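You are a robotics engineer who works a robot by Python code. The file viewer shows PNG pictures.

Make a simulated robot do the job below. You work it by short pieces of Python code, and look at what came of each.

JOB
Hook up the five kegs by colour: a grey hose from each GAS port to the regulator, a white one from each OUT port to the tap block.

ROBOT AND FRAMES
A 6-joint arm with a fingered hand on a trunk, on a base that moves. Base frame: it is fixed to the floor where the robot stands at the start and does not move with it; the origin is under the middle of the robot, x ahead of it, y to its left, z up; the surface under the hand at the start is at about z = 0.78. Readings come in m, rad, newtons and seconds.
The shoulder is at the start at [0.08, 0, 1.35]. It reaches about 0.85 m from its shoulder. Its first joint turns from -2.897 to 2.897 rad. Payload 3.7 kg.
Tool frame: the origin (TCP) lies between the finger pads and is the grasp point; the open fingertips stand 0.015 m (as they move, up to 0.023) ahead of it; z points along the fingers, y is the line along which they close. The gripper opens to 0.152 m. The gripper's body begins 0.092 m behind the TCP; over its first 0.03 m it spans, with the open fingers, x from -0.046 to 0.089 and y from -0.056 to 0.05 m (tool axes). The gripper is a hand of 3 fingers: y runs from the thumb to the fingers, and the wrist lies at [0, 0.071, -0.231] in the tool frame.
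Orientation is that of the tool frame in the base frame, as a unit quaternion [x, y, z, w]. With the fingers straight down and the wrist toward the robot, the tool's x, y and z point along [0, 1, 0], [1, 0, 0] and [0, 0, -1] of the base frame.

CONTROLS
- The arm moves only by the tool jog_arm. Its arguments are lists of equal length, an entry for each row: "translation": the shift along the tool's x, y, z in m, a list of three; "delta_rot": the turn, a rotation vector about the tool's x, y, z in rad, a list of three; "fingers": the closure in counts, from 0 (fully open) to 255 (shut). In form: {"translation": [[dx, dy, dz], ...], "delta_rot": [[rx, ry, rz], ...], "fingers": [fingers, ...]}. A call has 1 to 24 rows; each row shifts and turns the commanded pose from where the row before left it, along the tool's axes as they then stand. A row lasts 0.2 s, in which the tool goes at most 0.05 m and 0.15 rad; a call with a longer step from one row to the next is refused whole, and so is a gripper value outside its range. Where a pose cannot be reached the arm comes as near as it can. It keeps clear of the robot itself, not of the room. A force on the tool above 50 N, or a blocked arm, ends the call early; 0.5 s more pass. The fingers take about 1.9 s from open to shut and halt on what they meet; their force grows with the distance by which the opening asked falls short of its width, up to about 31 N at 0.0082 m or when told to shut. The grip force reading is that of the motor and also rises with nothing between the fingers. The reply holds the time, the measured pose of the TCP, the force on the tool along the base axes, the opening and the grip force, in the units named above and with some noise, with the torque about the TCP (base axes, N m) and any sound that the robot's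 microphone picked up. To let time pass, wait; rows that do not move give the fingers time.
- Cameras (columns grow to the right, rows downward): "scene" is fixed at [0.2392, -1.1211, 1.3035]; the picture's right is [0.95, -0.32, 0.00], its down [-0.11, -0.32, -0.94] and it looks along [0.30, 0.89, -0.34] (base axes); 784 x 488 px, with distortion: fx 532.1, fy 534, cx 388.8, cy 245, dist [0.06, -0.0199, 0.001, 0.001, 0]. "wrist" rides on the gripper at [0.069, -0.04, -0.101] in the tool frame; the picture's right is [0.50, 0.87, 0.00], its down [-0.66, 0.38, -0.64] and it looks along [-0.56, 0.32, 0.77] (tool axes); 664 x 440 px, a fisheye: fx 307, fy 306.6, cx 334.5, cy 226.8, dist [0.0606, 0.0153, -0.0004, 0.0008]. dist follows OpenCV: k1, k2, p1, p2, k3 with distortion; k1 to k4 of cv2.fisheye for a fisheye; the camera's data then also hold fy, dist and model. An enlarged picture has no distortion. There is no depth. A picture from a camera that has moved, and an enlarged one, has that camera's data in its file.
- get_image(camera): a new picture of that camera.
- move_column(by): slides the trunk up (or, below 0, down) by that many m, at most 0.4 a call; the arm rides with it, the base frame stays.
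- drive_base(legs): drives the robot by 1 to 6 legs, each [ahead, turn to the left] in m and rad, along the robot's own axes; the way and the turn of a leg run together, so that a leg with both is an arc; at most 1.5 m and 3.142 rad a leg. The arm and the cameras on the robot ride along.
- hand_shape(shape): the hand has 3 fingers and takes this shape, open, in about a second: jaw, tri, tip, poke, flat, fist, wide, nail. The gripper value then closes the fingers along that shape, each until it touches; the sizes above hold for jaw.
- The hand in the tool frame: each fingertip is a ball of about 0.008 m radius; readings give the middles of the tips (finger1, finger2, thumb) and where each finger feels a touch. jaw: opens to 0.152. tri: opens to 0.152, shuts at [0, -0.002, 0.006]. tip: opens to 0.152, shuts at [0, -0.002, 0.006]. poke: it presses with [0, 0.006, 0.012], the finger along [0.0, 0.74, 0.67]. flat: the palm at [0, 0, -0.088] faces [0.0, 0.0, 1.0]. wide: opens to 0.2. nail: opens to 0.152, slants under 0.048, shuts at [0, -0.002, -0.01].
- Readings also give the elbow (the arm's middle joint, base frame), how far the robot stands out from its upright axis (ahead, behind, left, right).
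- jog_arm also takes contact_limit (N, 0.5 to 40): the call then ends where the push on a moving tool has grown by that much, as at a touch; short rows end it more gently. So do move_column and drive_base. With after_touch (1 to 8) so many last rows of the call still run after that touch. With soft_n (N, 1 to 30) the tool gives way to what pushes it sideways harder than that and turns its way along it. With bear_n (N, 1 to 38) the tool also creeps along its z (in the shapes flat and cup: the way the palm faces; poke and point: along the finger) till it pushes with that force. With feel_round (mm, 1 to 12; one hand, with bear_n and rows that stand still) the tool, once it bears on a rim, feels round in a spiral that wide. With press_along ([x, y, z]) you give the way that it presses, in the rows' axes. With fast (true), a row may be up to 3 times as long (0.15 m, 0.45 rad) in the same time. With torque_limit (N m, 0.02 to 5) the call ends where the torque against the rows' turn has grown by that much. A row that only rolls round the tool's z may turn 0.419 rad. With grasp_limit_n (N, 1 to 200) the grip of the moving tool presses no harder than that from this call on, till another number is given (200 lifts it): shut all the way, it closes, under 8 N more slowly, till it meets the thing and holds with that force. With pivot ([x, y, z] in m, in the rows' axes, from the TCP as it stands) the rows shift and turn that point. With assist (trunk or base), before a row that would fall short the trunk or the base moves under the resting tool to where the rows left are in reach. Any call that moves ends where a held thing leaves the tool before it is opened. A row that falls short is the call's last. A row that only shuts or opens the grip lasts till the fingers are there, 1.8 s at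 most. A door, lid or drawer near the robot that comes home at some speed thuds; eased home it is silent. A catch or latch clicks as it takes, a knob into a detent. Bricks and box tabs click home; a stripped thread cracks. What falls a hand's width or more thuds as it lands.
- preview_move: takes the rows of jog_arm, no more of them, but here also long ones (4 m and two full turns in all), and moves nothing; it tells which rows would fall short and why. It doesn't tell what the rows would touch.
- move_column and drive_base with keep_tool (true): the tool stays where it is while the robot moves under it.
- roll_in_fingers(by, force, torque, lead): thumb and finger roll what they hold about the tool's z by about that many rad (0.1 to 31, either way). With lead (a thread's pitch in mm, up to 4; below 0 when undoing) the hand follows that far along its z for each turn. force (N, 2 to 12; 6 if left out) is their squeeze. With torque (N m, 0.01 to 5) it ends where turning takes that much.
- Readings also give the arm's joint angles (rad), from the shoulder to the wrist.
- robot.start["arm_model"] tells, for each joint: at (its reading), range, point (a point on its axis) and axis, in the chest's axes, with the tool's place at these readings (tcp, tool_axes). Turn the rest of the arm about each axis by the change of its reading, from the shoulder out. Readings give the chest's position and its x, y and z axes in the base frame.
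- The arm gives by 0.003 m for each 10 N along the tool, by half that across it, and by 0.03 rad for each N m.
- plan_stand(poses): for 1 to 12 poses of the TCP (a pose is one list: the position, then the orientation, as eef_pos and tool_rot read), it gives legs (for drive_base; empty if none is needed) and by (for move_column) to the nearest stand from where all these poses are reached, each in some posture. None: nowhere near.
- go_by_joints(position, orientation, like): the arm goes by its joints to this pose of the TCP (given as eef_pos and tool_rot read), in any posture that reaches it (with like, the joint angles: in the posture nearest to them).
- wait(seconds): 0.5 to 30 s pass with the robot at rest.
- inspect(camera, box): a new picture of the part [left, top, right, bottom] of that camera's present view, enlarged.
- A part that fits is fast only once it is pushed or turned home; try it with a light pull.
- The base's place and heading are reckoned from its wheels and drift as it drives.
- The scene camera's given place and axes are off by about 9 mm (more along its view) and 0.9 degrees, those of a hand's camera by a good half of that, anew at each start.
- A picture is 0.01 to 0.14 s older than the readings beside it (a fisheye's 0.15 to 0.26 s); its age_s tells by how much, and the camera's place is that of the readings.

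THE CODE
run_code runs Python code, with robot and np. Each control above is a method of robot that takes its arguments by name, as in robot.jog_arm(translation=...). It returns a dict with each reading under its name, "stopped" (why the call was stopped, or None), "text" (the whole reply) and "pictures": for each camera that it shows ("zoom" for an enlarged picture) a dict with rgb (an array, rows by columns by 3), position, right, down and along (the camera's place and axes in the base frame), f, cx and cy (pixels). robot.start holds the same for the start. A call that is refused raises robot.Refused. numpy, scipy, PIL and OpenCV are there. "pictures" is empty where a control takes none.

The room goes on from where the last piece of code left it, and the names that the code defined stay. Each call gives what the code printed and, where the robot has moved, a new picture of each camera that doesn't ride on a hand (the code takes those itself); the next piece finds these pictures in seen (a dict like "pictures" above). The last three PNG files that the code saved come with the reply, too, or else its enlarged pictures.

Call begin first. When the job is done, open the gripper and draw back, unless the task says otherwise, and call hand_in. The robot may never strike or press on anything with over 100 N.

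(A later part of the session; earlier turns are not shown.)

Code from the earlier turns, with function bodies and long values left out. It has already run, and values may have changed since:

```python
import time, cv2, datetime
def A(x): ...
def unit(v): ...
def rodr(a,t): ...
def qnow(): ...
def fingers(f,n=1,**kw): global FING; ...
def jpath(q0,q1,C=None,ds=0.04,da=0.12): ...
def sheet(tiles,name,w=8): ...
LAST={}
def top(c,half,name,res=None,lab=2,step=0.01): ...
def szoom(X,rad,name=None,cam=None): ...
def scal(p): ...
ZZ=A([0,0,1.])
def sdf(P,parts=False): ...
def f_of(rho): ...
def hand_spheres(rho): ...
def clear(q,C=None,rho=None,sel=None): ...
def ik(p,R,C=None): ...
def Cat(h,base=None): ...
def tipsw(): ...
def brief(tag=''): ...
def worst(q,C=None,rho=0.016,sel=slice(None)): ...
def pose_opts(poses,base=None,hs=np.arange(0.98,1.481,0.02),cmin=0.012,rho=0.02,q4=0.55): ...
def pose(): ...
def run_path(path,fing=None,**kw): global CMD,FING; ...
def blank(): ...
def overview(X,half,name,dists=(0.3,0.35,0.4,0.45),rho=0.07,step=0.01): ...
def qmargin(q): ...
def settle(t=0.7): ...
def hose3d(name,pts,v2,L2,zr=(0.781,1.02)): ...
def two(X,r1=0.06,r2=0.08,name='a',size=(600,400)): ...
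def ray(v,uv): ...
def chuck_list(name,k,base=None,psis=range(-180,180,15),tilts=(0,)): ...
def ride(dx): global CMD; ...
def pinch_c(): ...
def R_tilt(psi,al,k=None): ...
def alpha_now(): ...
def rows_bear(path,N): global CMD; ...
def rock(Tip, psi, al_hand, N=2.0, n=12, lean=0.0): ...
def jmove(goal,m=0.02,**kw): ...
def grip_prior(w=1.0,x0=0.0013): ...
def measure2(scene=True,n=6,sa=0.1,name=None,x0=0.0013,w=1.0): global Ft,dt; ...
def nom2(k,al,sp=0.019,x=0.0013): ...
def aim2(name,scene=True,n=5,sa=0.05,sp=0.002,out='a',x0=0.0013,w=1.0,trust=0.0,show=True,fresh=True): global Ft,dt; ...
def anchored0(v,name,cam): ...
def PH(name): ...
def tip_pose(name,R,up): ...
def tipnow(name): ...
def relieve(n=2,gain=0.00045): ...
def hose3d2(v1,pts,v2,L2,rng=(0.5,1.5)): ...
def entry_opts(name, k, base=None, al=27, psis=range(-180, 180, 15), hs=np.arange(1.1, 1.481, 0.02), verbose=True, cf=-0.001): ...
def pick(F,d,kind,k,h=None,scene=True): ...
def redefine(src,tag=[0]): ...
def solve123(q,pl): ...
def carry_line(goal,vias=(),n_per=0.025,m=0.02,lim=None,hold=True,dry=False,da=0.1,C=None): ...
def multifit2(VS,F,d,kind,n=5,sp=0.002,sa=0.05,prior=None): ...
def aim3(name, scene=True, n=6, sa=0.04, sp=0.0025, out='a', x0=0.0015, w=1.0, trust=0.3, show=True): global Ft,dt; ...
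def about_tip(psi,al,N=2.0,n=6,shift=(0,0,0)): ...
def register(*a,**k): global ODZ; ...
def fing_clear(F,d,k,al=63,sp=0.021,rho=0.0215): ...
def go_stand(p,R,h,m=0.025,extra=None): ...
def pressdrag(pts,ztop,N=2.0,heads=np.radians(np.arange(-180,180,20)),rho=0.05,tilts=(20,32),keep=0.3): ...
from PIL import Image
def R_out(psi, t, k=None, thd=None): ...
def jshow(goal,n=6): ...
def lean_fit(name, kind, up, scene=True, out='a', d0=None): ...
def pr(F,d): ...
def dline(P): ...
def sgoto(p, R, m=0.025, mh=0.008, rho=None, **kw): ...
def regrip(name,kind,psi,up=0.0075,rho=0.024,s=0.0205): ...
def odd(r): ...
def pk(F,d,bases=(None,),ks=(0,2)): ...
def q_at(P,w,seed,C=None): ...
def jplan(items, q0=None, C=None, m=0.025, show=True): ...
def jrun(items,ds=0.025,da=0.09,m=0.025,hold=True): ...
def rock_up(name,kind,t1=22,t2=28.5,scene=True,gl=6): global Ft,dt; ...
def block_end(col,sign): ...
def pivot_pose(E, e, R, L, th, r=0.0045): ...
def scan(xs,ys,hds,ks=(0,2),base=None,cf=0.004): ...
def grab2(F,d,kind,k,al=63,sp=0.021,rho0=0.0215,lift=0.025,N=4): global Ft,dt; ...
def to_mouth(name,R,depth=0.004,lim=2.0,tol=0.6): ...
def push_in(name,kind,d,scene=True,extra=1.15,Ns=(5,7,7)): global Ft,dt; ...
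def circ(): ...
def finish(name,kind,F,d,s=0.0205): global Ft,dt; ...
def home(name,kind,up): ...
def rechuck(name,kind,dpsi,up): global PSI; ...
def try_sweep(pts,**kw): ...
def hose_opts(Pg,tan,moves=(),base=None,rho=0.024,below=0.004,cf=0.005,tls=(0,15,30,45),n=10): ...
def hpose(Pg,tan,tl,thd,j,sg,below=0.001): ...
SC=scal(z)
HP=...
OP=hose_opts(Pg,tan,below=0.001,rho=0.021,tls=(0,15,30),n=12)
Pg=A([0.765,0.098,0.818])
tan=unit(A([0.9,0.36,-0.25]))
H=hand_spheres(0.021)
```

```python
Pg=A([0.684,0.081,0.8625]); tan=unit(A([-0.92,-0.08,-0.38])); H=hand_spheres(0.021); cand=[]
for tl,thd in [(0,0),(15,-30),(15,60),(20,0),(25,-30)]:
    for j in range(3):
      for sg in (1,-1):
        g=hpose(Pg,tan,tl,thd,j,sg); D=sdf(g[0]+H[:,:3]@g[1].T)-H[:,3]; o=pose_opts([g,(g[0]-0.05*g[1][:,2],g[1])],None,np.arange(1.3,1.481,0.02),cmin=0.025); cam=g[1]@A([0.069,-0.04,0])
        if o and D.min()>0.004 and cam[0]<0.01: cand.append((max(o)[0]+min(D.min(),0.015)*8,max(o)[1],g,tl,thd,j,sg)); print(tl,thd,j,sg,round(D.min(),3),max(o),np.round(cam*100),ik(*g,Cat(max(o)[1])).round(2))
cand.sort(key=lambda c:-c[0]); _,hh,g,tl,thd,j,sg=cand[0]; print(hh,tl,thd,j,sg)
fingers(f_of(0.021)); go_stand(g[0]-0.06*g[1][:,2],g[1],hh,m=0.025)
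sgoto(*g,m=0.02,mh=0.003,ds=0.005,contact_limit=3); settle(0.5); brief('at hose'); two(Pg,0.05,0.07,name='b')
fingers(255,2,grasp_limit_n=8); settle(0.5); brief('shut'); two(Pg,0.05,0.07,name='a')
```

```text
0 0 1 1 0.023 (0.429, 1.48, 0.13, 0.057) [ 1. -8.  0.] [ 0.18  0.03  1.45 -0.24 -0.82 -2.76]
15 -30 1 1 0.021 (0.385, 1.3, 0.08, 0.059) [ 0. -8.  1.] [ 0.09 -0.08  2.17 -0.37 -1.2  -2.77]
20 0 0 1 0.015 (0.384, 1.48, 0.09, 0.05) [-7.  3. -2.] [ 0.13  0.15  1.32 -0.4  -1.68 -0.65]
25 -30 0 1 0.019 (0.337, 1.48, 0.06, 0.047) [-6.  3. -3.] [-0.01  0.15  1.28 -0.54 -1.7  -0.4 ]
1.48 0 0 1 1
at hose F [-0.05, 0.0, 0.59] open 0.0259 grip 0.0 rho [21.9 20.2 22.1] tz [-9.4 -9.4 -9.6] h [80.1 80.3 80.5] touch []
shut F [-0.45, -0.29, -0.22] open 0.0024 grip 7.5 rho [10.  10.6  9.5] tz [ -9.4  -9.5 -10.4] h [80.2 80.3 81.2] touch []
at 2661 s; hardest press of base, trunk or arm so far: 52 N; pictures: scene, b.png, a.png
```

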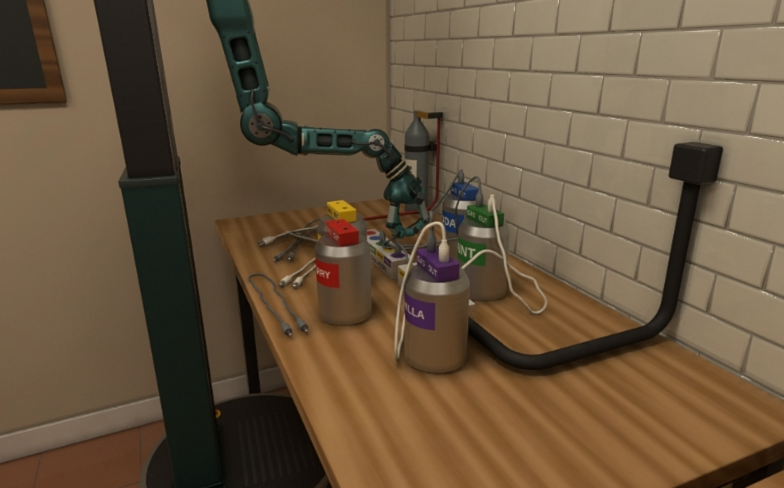

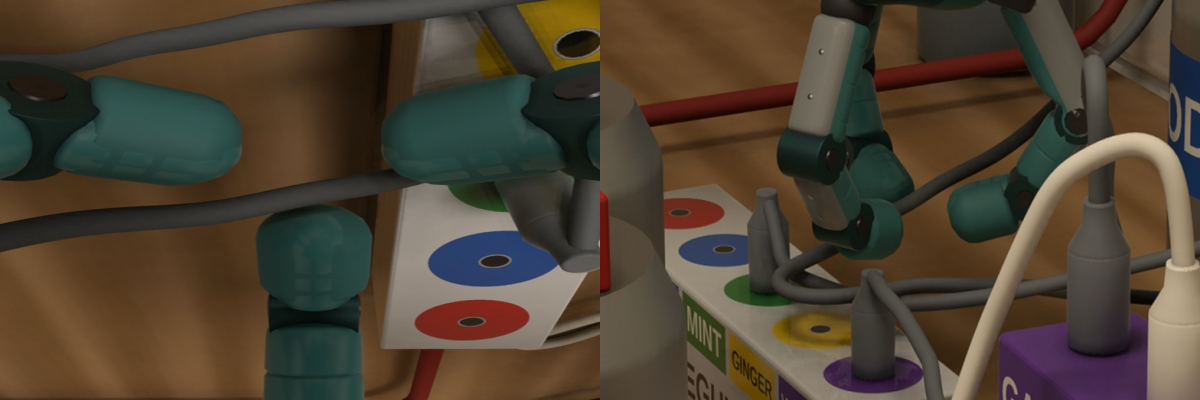

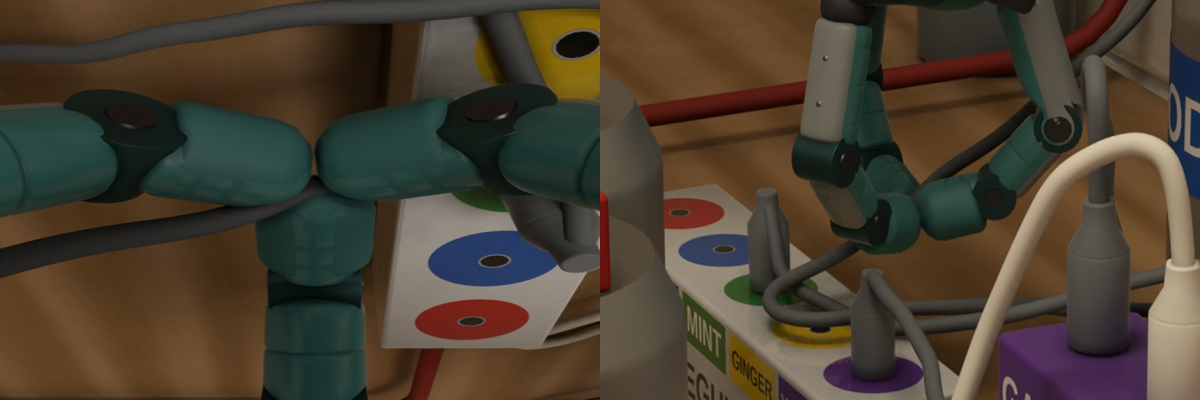

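```python
qs,ok=jplan([((0.68,0.09,0.925),(-0.24,-1.05,-2.7)),((0.675,0.14,1.01),(-0.2,-1.4,-2.4)),((0.71,0.17,1.10),(-0.15,-1.7,-2.2)),((0.755,0.165,1.155),(-0.15,-1.78,-2.1))]); assert ok
for q in qs[1:]:
    r=run_path(jpath(qnow(),q,ds=0.012,da=0.06),contact_limit=3); settle(0.5); brief()
    if r['stopped']: break
settle(1.5); Image.fromarray(szoom(A([0.75,0.15,0.96]),0.22)['rgb']).save('b.png')
w=robot.get_image(camera='wrist')['pictures']['wrist']; Image.fromarray(w['rgb']).save('a.png')
```

```text
[0.68  0.09  0.925] [ 0.15 -0.04  1.81 -0.24 -1.05 -2.7 ] margin 0.13 clear 0.026 end 0.060 
   [0.675 0.14  1.01 ] [ 0.11 -0.05  2.13 -0.2  -1.4  -2.4 ] margin 0.13 clear 0.063 end 0.115 
   [0.71 0.17 1.1 ] [ 0.09  0.13  2.27 -0.15 -1.7  -2.2 ] margin 0.15 clear 0.115 end 0.142 
   [0.755 0.165 1.155] [ 0.11  0.28  2.26 -0.15 -1.78 -2.1 ] margin 0.17 clear 0.142 end 0.159 
 F [-0.56, 0.17, -0.6] open 0.0024 grip 7.8 rho [10.  10.6  9.5] tz [ -9.4  -9.5 -10.4] h [154.4 155.5 156.5] touch []
 F [-0.35, 0.32, -0.11] open 0.0024 grip 7.9 rho [ 9.3 10.6  9.5] tz [ -9.4  -9.5 -10.4] h [236.8 241.9 239.4] touch []
 F [0.1, 0.02, -0.1] open 0.0025 grip 8.2 rho [ 9.3 10.6  9.5] tz [ -9.4  -9.5 -10.4] h [326.2 334.1 328.6] touch []
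 F [0.57, 0.1, -0.38] open 0.0025 grip 7.9 rho [ 9.3 10.6  9.5] tz [ -9.4  -9.5 -10.4] h [378.  387.5 380.9] touch []
at 2681 s; hardest press of base, trunk or arm so far: 52 N; pictures: scene, b.png, a.png
```

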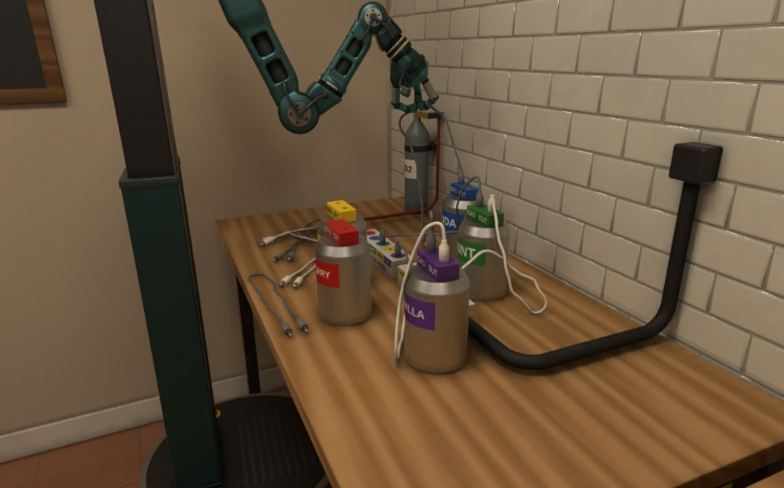

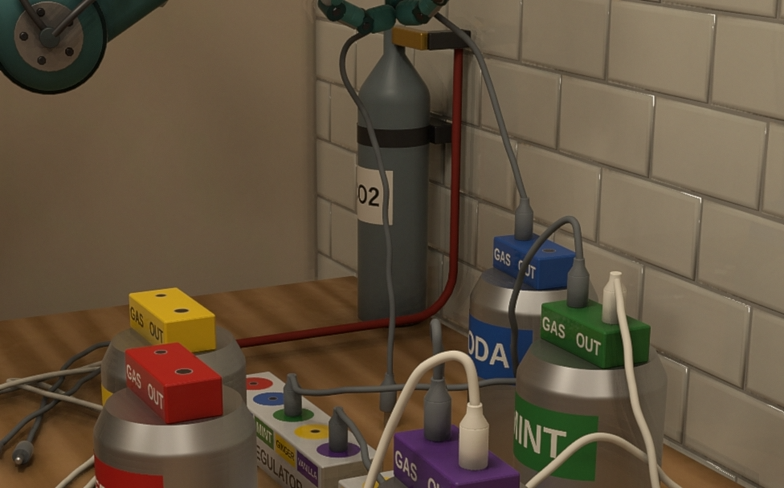

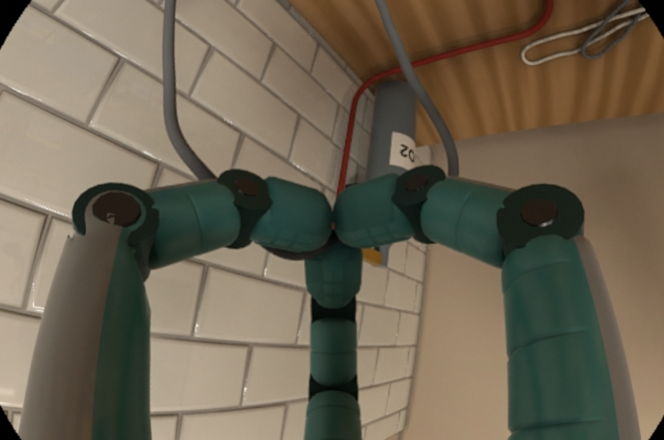

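```python
z=szoom(A([0.75,0.15,0.96]),0.22); o,r=ray(scal(z),A([388.,420.])); print([(o+r*(zz-o[2])/r[2]).round(3) for zz in (0.78,0.80,0.82)])
qs,ok=jplan([((0.765,0.205,1.14),(-0.15,-1.75,-2.1)),((0.755,0.20,1.06),(-0.15,-1.5,-2.2)),((0.735,0.17,0.97),(-0.15,-1.2,-2.3))]); assert ok
ims=[]
for q in qs[1:]:
    r=run_path(jpath(qnow(),q,ds=0.012,da=0.06),contact_limit=3); settle(0.5); brief(); ims.append(szoom(A([0.75,0.2,0.88]),0.16)['rgb'])
    if r['stopped']: break
sheet([cv2.resize(i,(520,324),interpolation=cv2.INTER_AREA) for i in ims],'b.png',2)
w=robot.get_image(camera='wrist')['pictures']['wrist']; Image.fromarray(w['rgb']).save('a.png')
```

```text
[array([0.757, 0.184, 0.78 ]), array([0.738, 0.134, 0.8  ]), array([0.718, 0.084, 0.82 ])]
   [0.765 0.205 1.14 ] [ 0.02  0.3   2.16 -0.15 -1.75 -2.1 ] margin 0.17 clear 0.156 end 0.158 
   [0.755 0.2   1.06 ] [ 0.01  0.18  2.01 -0.15 -1.5  -2.2 ] margin 0.22 clear 0.098 end 0.098 
   [0.735 0.17  0.97 ] [ 0.07  0.07  1.82 -0.15 -1.2  -2.3 ] margin 0.28 clear 0.049 end 0.049 
 F [-0.07, -0.59, -1.03] open 0.0025 grip 7.9 rho [ 9.3 10.6  9.5] tz [ -9.4  -9.5 -10.4] h [364.4 373.4 366.8] touch []
 F [-0.09, -0.05, -0.15] open 0.0025 grip 7.7 rho [ 9.3 10.6  9.5] tz [ -9.4  -9.5 -10.4] h [286.3 294.  288.7] touch []
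 F [-0.11, 0.15, 0.1] open 0.0024 grip 7.9 rho [ 9.3 10.6  9.5] tz [ -9.4  -9.5 -10.4] h [197.2 203.7 199.7] touch []
at 2696 s; hardest press of base, trunk or arm so far: 52 N; pictures: scene, b.png, a.png
```

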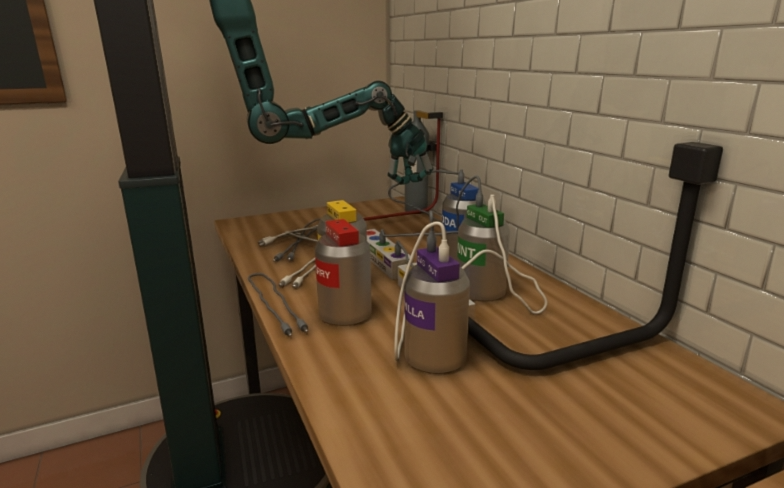

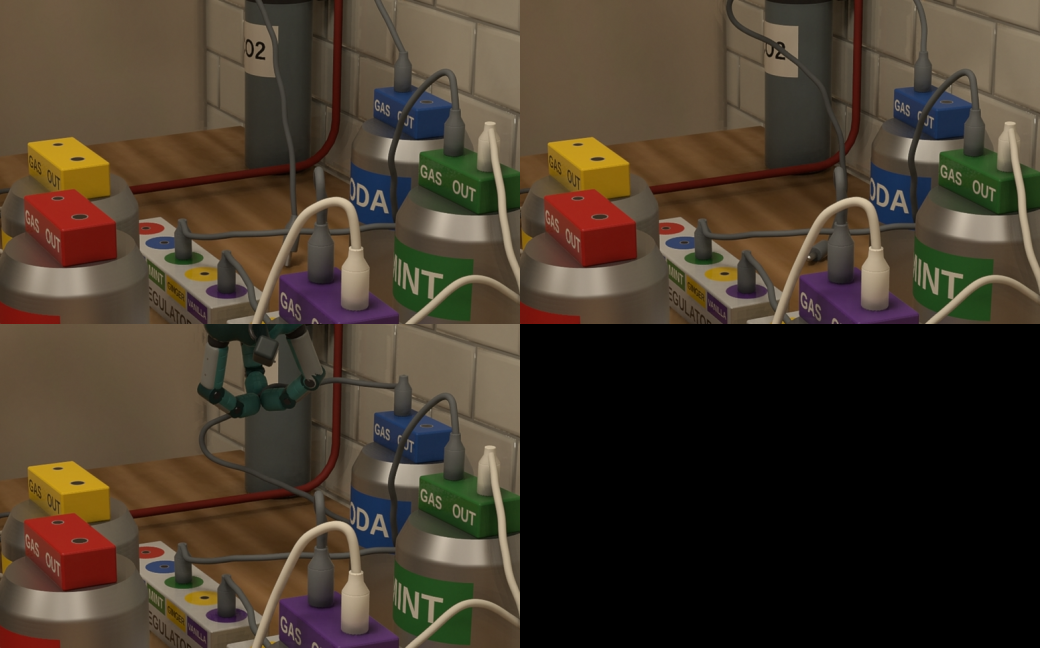

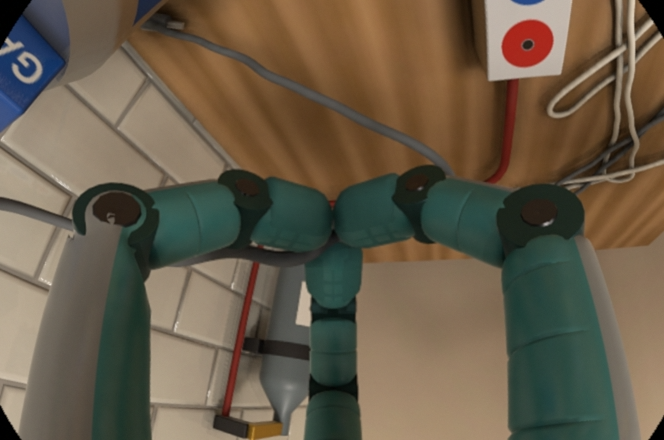

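```python
scan((0.74,0.77,0.80),(0.19,0.22,0.25),(30,45,60,75,90),ks=(0,2))
p,R=pose(); print(p,np.round(R,2)); Ug=R.T@A([np.cos(np.radians(150)),np.sin(np.radians(150)),0])
R0=g[1]; Ul=R0.T@A([-1.,0,0]); print('U side now',np.degrees(np.arctan2(*(R@Ul)[[1,0]])))
H=hand_spheres(0.022)
for P in [(0.73,0.08,1.12),(0.70,0.0,1.04),(0.71,-0.03,0.94),(0.72,-0.025,0.895)]:
    row=[]
    for yaw in (0,20,40,60):
        best=None
        for tl,thd in [(0,0),(20,-90),(35,-90),(20,-45),(35,-45),(45,-45),(35,0),(50,0),(50,-60)]:
            t=A([np.cos(np.radians(thd)),np.sin(np.radians(thd)),0]); Rn=rodr(np.cross(t,ZZ),np.radians(tl))@rodr(ZZ,np.radians(yaw))@R0; q=ik(A(P),Rn)
            if q is None or q[5]>0: continue
            s=min(qmargin(q),clear(q,None,0.022)*10)
            if best is None or s>best[0]: best=(round(s,2),tl,thd)
        row.append((yaw,best))
    print(P,row)
blank()
```

```text
0.74 0.19 
0.74 0.22 75/k2(5)
0.74 0.25 30/k0(23) 30/k2(23) 45/k0(8) 45/k2(8) 75/k2(8)
0.77 0.19 30/k0(26)
0.77 0.22 30/k0(29) 30/k2(29) 45/k2(26) 60/k2(28) 75/k2(35)
0.77 0.25 30/k0(41) 30/k2(41) 45/k0(32) 45/k2(32) 60/k2(31) 75/k2(38)
0.8 0.19 
0.8 0.22 30/k0(45) 30/k2(45) 45/k2(32) 60/k2(27)
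0.8 0.25 30/k0(66) 30/k2(66) 45/k2(60) 60/k2(56)
[0.7354 0.1708 0.971 ] [[-0.65 -0.74  0.2 ]
 [-0.66  0.67  0.33]
 [-0.38  0.09 -0.92]]
U side now 160.82117013883078
(0.73, 0.08, 1.12) [(0, (np.float64(0.18), 35, -45)), (20, (np.float64(-0.14), 45, -45)), (40, None), (60, None)]
(0.7, 0.0, 1.04) [(0, (np.float64(-0.0), 35, -90)), (20, (np.float64(-0.09), 50, -60)), (40, None), (60, None)]
(0.71, -0.03, 0.94) [(0, (np.float64(0.25), 35, -90)), (20, (np.float64(0.01), 50, -60)), (40, None), (60, None)]
(0.72, -0.025, 0.895) [(0, (np.float64(0.33), 35, -90)), (20, (np.float64(0.12), 50, -60)), (40, None), (60, None)]
at 2696 s; hardest press of base, trunk or arm so far: 52 N; pictures: a.png
```

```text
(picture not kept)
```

```python
def Ry(yaw,tl,thd):
    t=A([np.cos(np.radians(thd)),np.sin(np.radians(thd)),0]); return rodr(np.cross(t,ZZ),np.radians(tl))@rodr(ZZ,np.radians(yaw))@R0
items=[((0.745,0.175,1.08),(-0.15,-1.55,-2.2)),((0.76,0.17,1.165),(-0.15,-1.78,-2.2)),((0.77,0.205,1.148),(-0.15,-1.75,-2.3))]
qs,ok=jplan(items); assert ok
for q in qs[1:]:
    r=run_path(jpath(qnow(),q,ds=0.012,da=0.06),contact_limit=3); settle(2.0); assert not r['stopped']
brief(); ims=[szoom(A([0.75,0.2,0.88]),0.16)['rgb']]
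items=[((0.745,0.15,1.12),Ry(0,35,-30)),((0.725,0.07,1.06),Ry(0,35,-60)),((0.715,0.0,0.97),Ry(5,38,-75)),((0.72,-0.02,0.90),Ry(15,45,-70))]
qs,ok=jplan(items); assert ok
for q in qs[1:]:
    r=run_path(jpath(qnow(),q,ds=0.012,da=0.06),contact_limit=3); settle(0.5); brief(); ims.append(szoom(A([0.75,0.2,0.88]),0.16)['rgb'])
    if r['stopped']: break
sheet([cv2.resize(i,(440,274),interpolation=cv2.INTER_AREA) for i in ims],'b.png',3)
w=robot.get_image(camera='wrist')['pictures']['wrist']; Image.fromarray(w['rgb']).save('a.png')
```

```text
[0.745 0.175 1.08 ] [ 0.07  0.16  2.12 -0.15 -1.55 -2.2 ] margin 0.29 clear 0.053 end 0.109 
   [0.76  0.17  1.165] [ 0.09  0.32  2.25 -0.15 -1.78 -2.2 ] margin 0.17 clear 0.113 end 0.168 
   [0.77  0.205 1.148] [-0.    0.36  2.13 -0.15 -1.75 -2.3 ] margin 0.17 clear 0.143 end 0.143 
STOP: stopped in row 9: the force on the tool changed by as much as was asked; the commanded pos
Traceback (most recent call last):
  File "code401", line 6, in <module>
    r=run_path(jpath(qnow(),q,ds=0.012,da=0.06),contact_limit=3); settle(2.0); assert not r['stopped']
                                                                                      ^^^^^^^^^^^^^^^^
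AssertionError
at 2710 s; hardest press of base, trunk or arm so far: 52 N; pictures: scene
```

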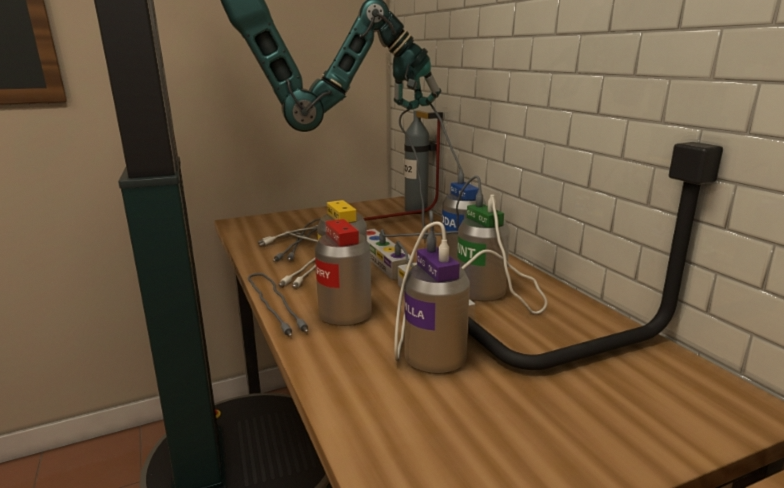

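```python
brief(); print(pose()[0]); ims=[szoom(A([0.75,0.2,0.88]),0.16)['rgb']]
items=[((0.767,0.195,1.135),(-0.15,-1.75,-2.25)),((0.745,0.15,1.11),Ry(0,35,-30)),((0.728,0.07,1.05),Ry(0,35,-60)),((0.72,0.005,0.97),Ry(5,38,-75)),((0.725,-0.012,0.905),Ry(15,45,-70))]
qs,ok=jplan(items); assert ok
for q in qs[1:]:
    r=run_path(jpath(qnow(),q,ds=0.012,da=0.06),contact_limit=3); settle(0.5); brief(); ims.append(szoom(A([0.75,0.2,0.88]),0.16)['rgb'])
    if r['stopped']: break
sheet([cv2.resize(i,(440,274),interpolation=cv2.INTER_AREA) for i in ims],'b.png',3)
w=robot.get_image(camera='wrist')['pictures']['wrist']; Image.fromarray(w['rgb']).save('a.png')
```

```text
F [0.7, -0.97, -2.61] open 0.0024 grip 7.2 rho [ 9.3 10.6  9.5] tz [ -9.4  -9.5 -10.4] h [386.9 396.1 390.6] touch []
[0.7607 0.1698 1.1627]
   [0.767 0.195 1.135] [ 0.02  0.34  2.11 -0.15 -1.75 -2.25] margin 0.18 clear 0.150 end 0.150 
   [0.745 0.15  1.11 ] [-0.3   0.    2.18 -0.84 -1.14 -2.51] margin 0.18 clear 0.131 end 0.147 
   [0.728 0.07  1.05 ] [-0.15 -0.01  1.98 -0.9  -1.08 -2.63] margin 0.17 clear 0.093 end 0.093 
   [0.72  0.005 0.97 ] [ 0.01 -0.    1.67 -0.94 -0.84 -2.67] margin 0.18 clear 0.060 end 0.060 
   [ 0.725 -0.012  0.905] [ 0.06  0.    1.34 -1.33 -0.53 -2.36] margin 0.19 clear 0.024 end 0.024 
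 F [-0.04, 0.06, 0.01] open 0.0024 grip 7.8 rho [ 9.3 10.6  8.1] tz [ -9.4  -9.5 -11.6] h [362.1 369.8 366. ] touch []
 F [0.19, 0.12, -0.51] open 0.0021 grip 8.0 rho [ 9.3 10.6  8.1] tz [ -9.4  -9.5 -11.6] h [334.7 334.  343.6] touch []
 F [-0.14, 0.16, 0.24] open 0.002 grip 8.5 rho [ 9.3 10.6  8.1] tz [ -9.4  -9.5 -11.6] h [277.9 272.5 283.4] touch []
 F [-0.68, 0.06, -0.18] open 0.002 grip 7.6 rho [ 9.3 10.6  8.1] tz [ -9.4  -9.5 -11.6] h [200.7 192.2 203.2] touch []
 F [0.49, 0.34, 0.37] open 0.002 grip 8.1 rho [ 9.3 10.6  8.1] tz [ -9.4  -9.5 -11.6] h [134.6 124.1 136. ] touch []
at 2735 s; hardest press of base, trunk or arm so far: 52 N; pictures: scene, b.png, a.png
```

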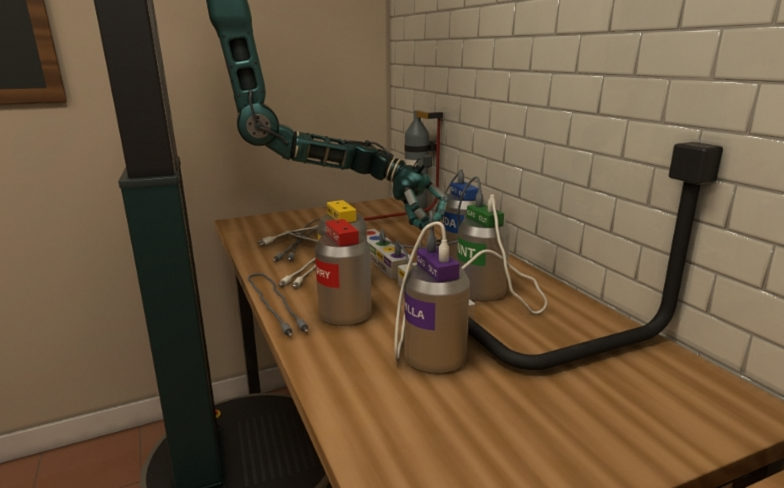

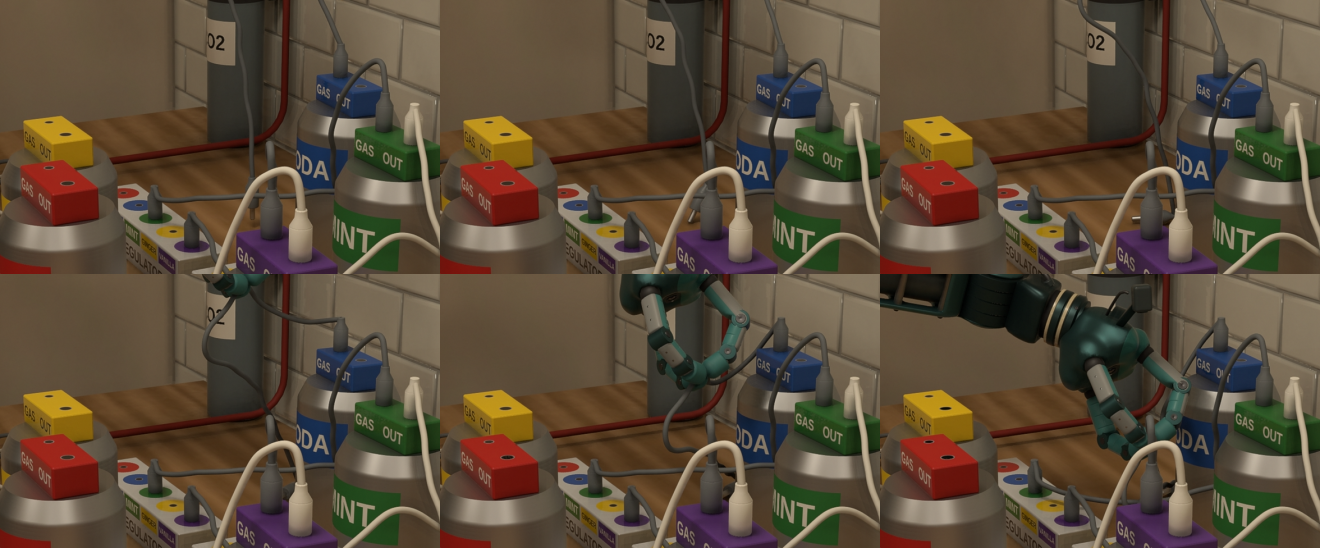

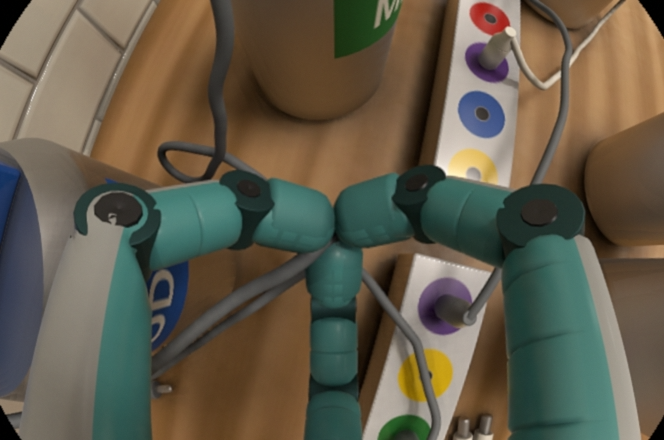

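```python
p,R=pose(); fingers(f_of(0.03),3); settle(1); brief()
sgoto(p-0.04*R[:,2]+[-0.02,0,0.02],R,m=0.015,mh=0.003,ds=0.008,contact_limit=2.5); sgoto(pose()[0]+[-0.03,0.02,0.09],R,m=0.02,ds=0.012); settle(0.5); brief()
Image.fromarray(szoom(A([0.76,0.08,0.87]),0.16)['rgb']).save('b.png')
overview((0.77,0.08),0.17,'a',dists=(0.36,0.42,0.48),step=0.02)
```

```text
F [-0.09, 0.12, 0.12] open 0.047 grip 0.1 rho [30.6 30.8 30.4] tz [-10.2 -10.4 -10.3] h [142.8 110.4 142.5] touch []
Traceback (most recent call last):
  File "code403", line 2, in <module>
    sgoto(p-0.04*R[:,2]+[-0.02,0,0.02],R,m=0.015,mh=0.003,ds=0.008,contact_limit=2.5); sgoto(pose()[0]+[-0.03,0.02,0.09],R,m=0.02,ds=0.012); settle(0.5); brief()
                                                                                       ~~~~~^^^^^^^^^^^^^^^^^^^^^^^^^^^^^^^^^^^^^^^^^^^^^^^
  File "code319", line 6, in sgoto
    assert min(ca[1:])>min(m,ca[0]-0.002),('arm',np.round(ca,3)); assert min(ch[1:])>min(mh,ch[0]-0.002),('hand',np.round(ch,3)); assert min(mg[1:])>min(0.0,mg[0]-0.01),('margin',np.round(mg,2))
                                                                                                                                         ^^^^^^^^^^^^^^^^^^^^^^^^^^^^^^^
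AssertionError: ('margin', array([ 0.01, -0.  , -0.02, -0.03, -0.04, -0.05, -0.06, -0.07, -0.08, -0.09, -0.09, -0.1 , -0.1 ]))
at 2740 s; hardest press of base, trunk or arm so far: 52 N; pictures: scene
```

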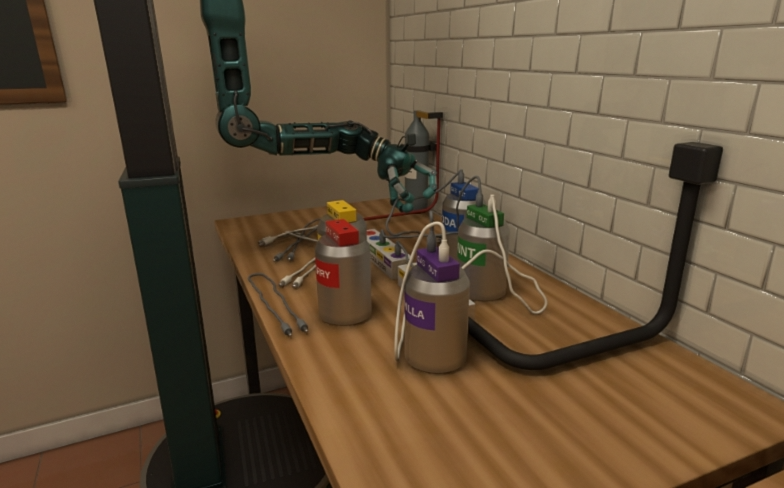

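```python
Image.fromarray(szoom(A([0.72,0.05,0.92]),0.14)['rgb']).save('b.png')
w=robot.get_image(camera='wrist')['pictures']['wrist']; Image.fromarray(w['rgb']).save('a.png'); print(qnow(),pose()[0],tipsw().round(3))
```

```text
[-0.035 -0.129  1.663 -1.11  -0.691 -2.616] [0.6925 0.0138 0.9526] [[0.669 0.001 0.971]
 [0.683 0.041 0.938]
 [0.719 0.02  0.97 ]]
at 2740 s; hardest press of base, trunk or arm so far: 52 N; pictures: b.png, a.png
```

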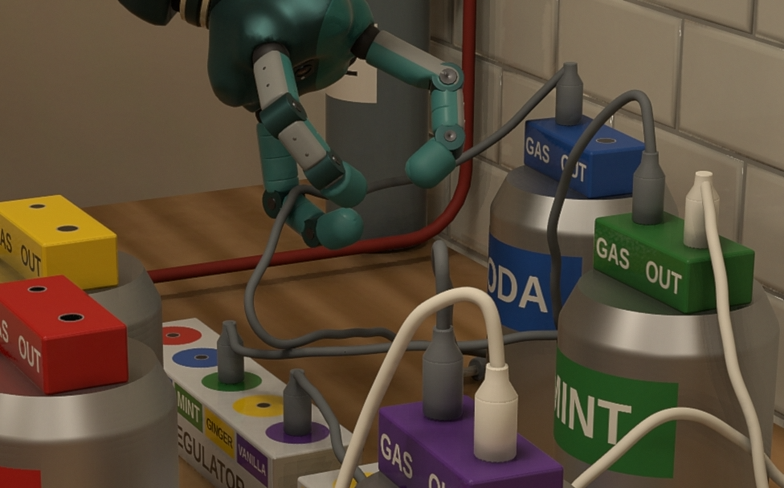

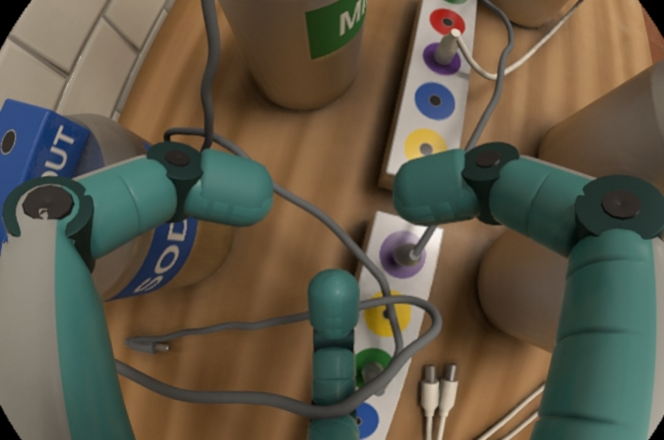

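```python
R1=pose()[1]
for P,R_,rho in [((0.715,-0.03,0.925),R1,0.03),((0.715,-0.035,0.92),Ry(0,25,-90),0.03),((0.715,-0.035,0.92),Ry(0,25,-90),0.055),((0.715,-0.035,0.92),Ry(-5,12,-90),0.055)]:
    q=ik(A(P),R_); print(q.round(2),round(qmargin(q),2),worst(q,None,rho))
sgoto((0.718,-0.03,0.925),R1,m=0.015,mh=0.004,ds=0.008,contact_limit=2.5)
sgoto((0.715,-0.035,0.92),Ry(0,25,-90),m=0.015,mh=0.004,ds=0.008,da=0.06,contact_limit=2.5)
fingers(f_of(0.055),3); settle(1.5); brief()
Image.fromarray(szoom(A([0.74,0.03,0.9]),0.14)['rgb']).save('b.png')
w=robot.get_image(camera='wrist')['pictures']['wrist']; Image.fromarray(w['rgb']).save('a.png')
```

```text
[ 0.13 -0.04  1.47 -1.17 -0.5  -2.56] 0.13 (18, 6, 0.0447)
[ 0.22  0.12  1.48 -0.63 -0.84 -2.82] 0.13 (16, 13, 0.0435)
[ 0.22  0.12  1.48 -0.63 -0.84 -2.82] 0.13 (14, 13, 0.0315)
[ 0.33  0.15  1.52 -0.35 -0.92 -2.9 ] 0.04 (15, 13, 0.0261)
 F [-0.45, 0.06, -0.64] open 0.0933 grip 0.1 rho [54.8 53.6 55.7] tz [6.3 6.1 6.1] h [148.  112.2 144.4] touch []
at 2747 s; hardest press of base, trunk or arm so far: 52 N; pictures: scene, b.png, a.png
```

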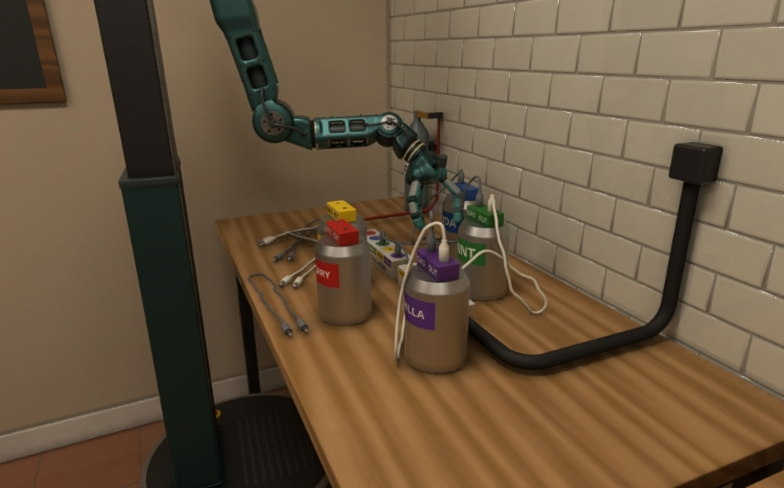

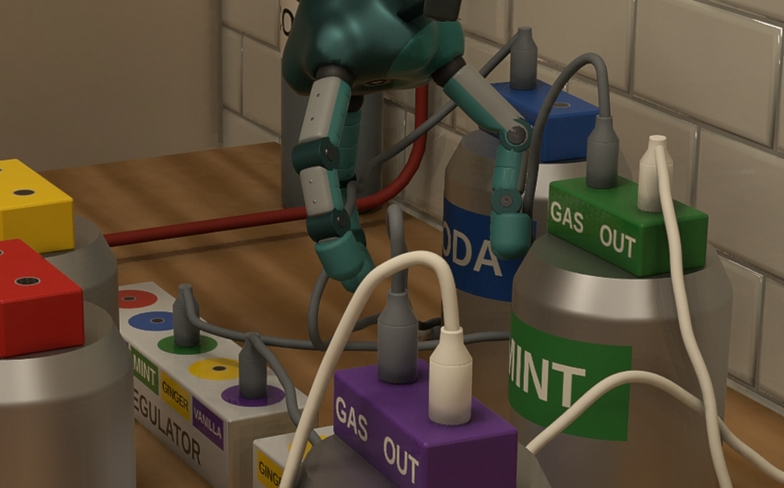

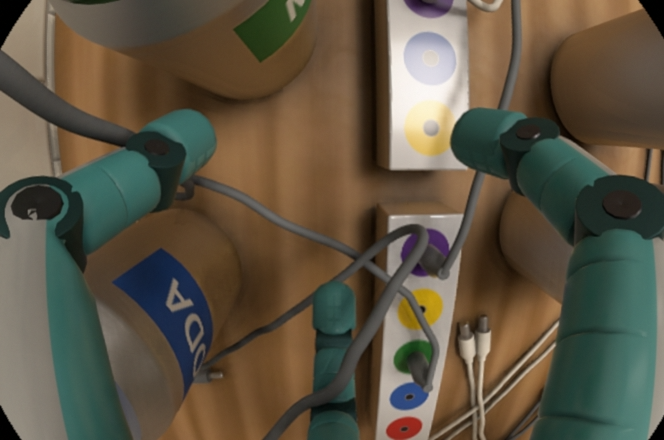

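```python
p,R=pose(); sgoto(p+[0.0,0.03,0.0],R,m=0.015,mh=0.004,ds=0.008); sgoto(p+[0.0,0.04,0.10],Ry(-10,25,-70),m=0.015,mh=0.004,ds=0.01); settle(1.5); brief()
top((0.75,0.06,0.788),0.14,'a',step=0.02)
z=szoom(A([0.74,0.05,0.86]),0.12); SC=scal(z); Image.fromarray(z['rgb']).save('b.png')
```

```text
F [0.07, 0.11, 0.03] open 0.0948 grip 0.2 rho [54.8 56.2 56.5] tz [6.3 5.7 6.2] h [238.3 214.8 255.6] touch []
at 2753 s; hardest press of base, trunk or arm so far: 52 N; pictures: scene, a.png, b.png
```

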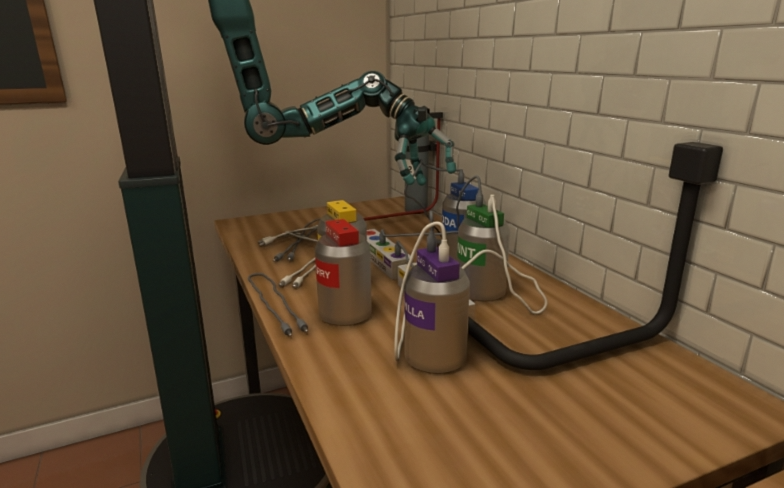

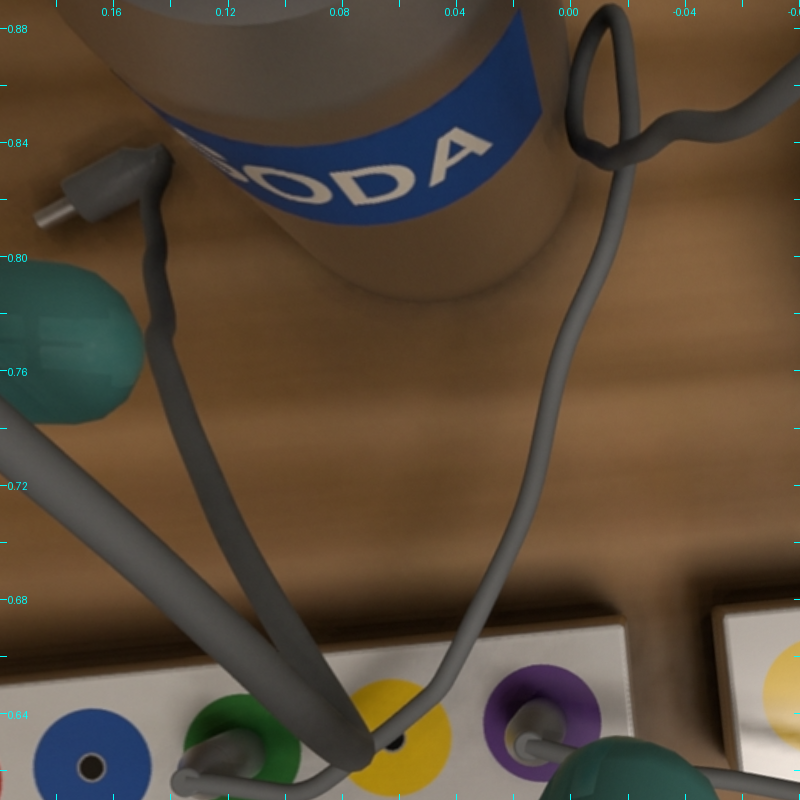

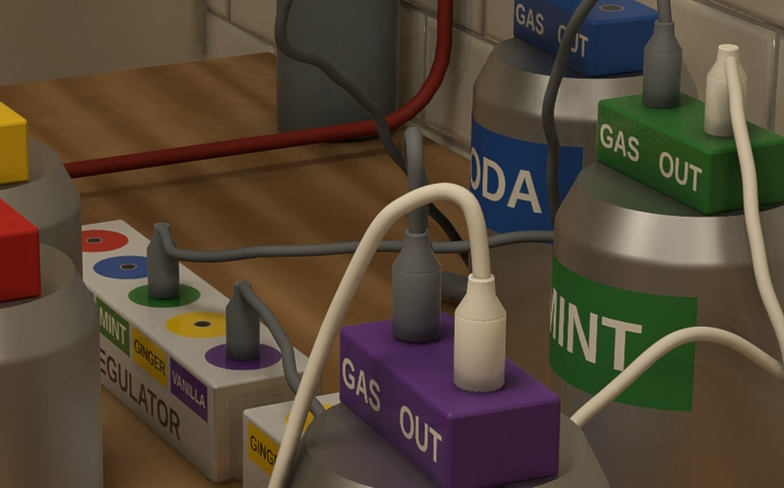

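```python
fingers(f_of(0.065),2)
items=[((0.72,-0.03,0.92),Ry(0,22,-90)),((0.715,0.04,0.92),Ry(-5,15,-90)),((0.71,0.12,0.93),Ry(-10,10,-90))]
for P,R_ in items:
    q=ik(A(P),R_); print(q.round(2),round(qmargin(q),2),worst(q,None,0.065))
ims=[]
for P,R_ in items:
    sgoto(P,R_,m=0.012,mh=0.003,ds=0.01,da=0.06,contact_limit=2.5); settle(1); ims.append(cv2.resize(robot.get_image(camera='wrist')['pictures']['wrist']['rgb'],(443,293),interpolation=cv2.INTER_AREA))
sheet(ims,'a.png',3); Image.fromarray(szoom(A([0.74,0.05,0.9]),0.14)['rgb']).save('b.png')
```

```text
[ 0.23  0.13  1.49 -0.56 -0.86 -2.85] 0.09 (14, 13, 0.0299)
[ 0.09  0.1   1.57 -0.58 -1.02 -2.63] 0.31 (15, 12, 0.0164)
[-0.11  0.1   1.63 -0.64 -1.22 -2.39] 0.33 (14, 12, 0.0202)
at 2769 s; hardest press of base, trunk or arm so far: 52 N; pictures: scene, a.png, b.png
```

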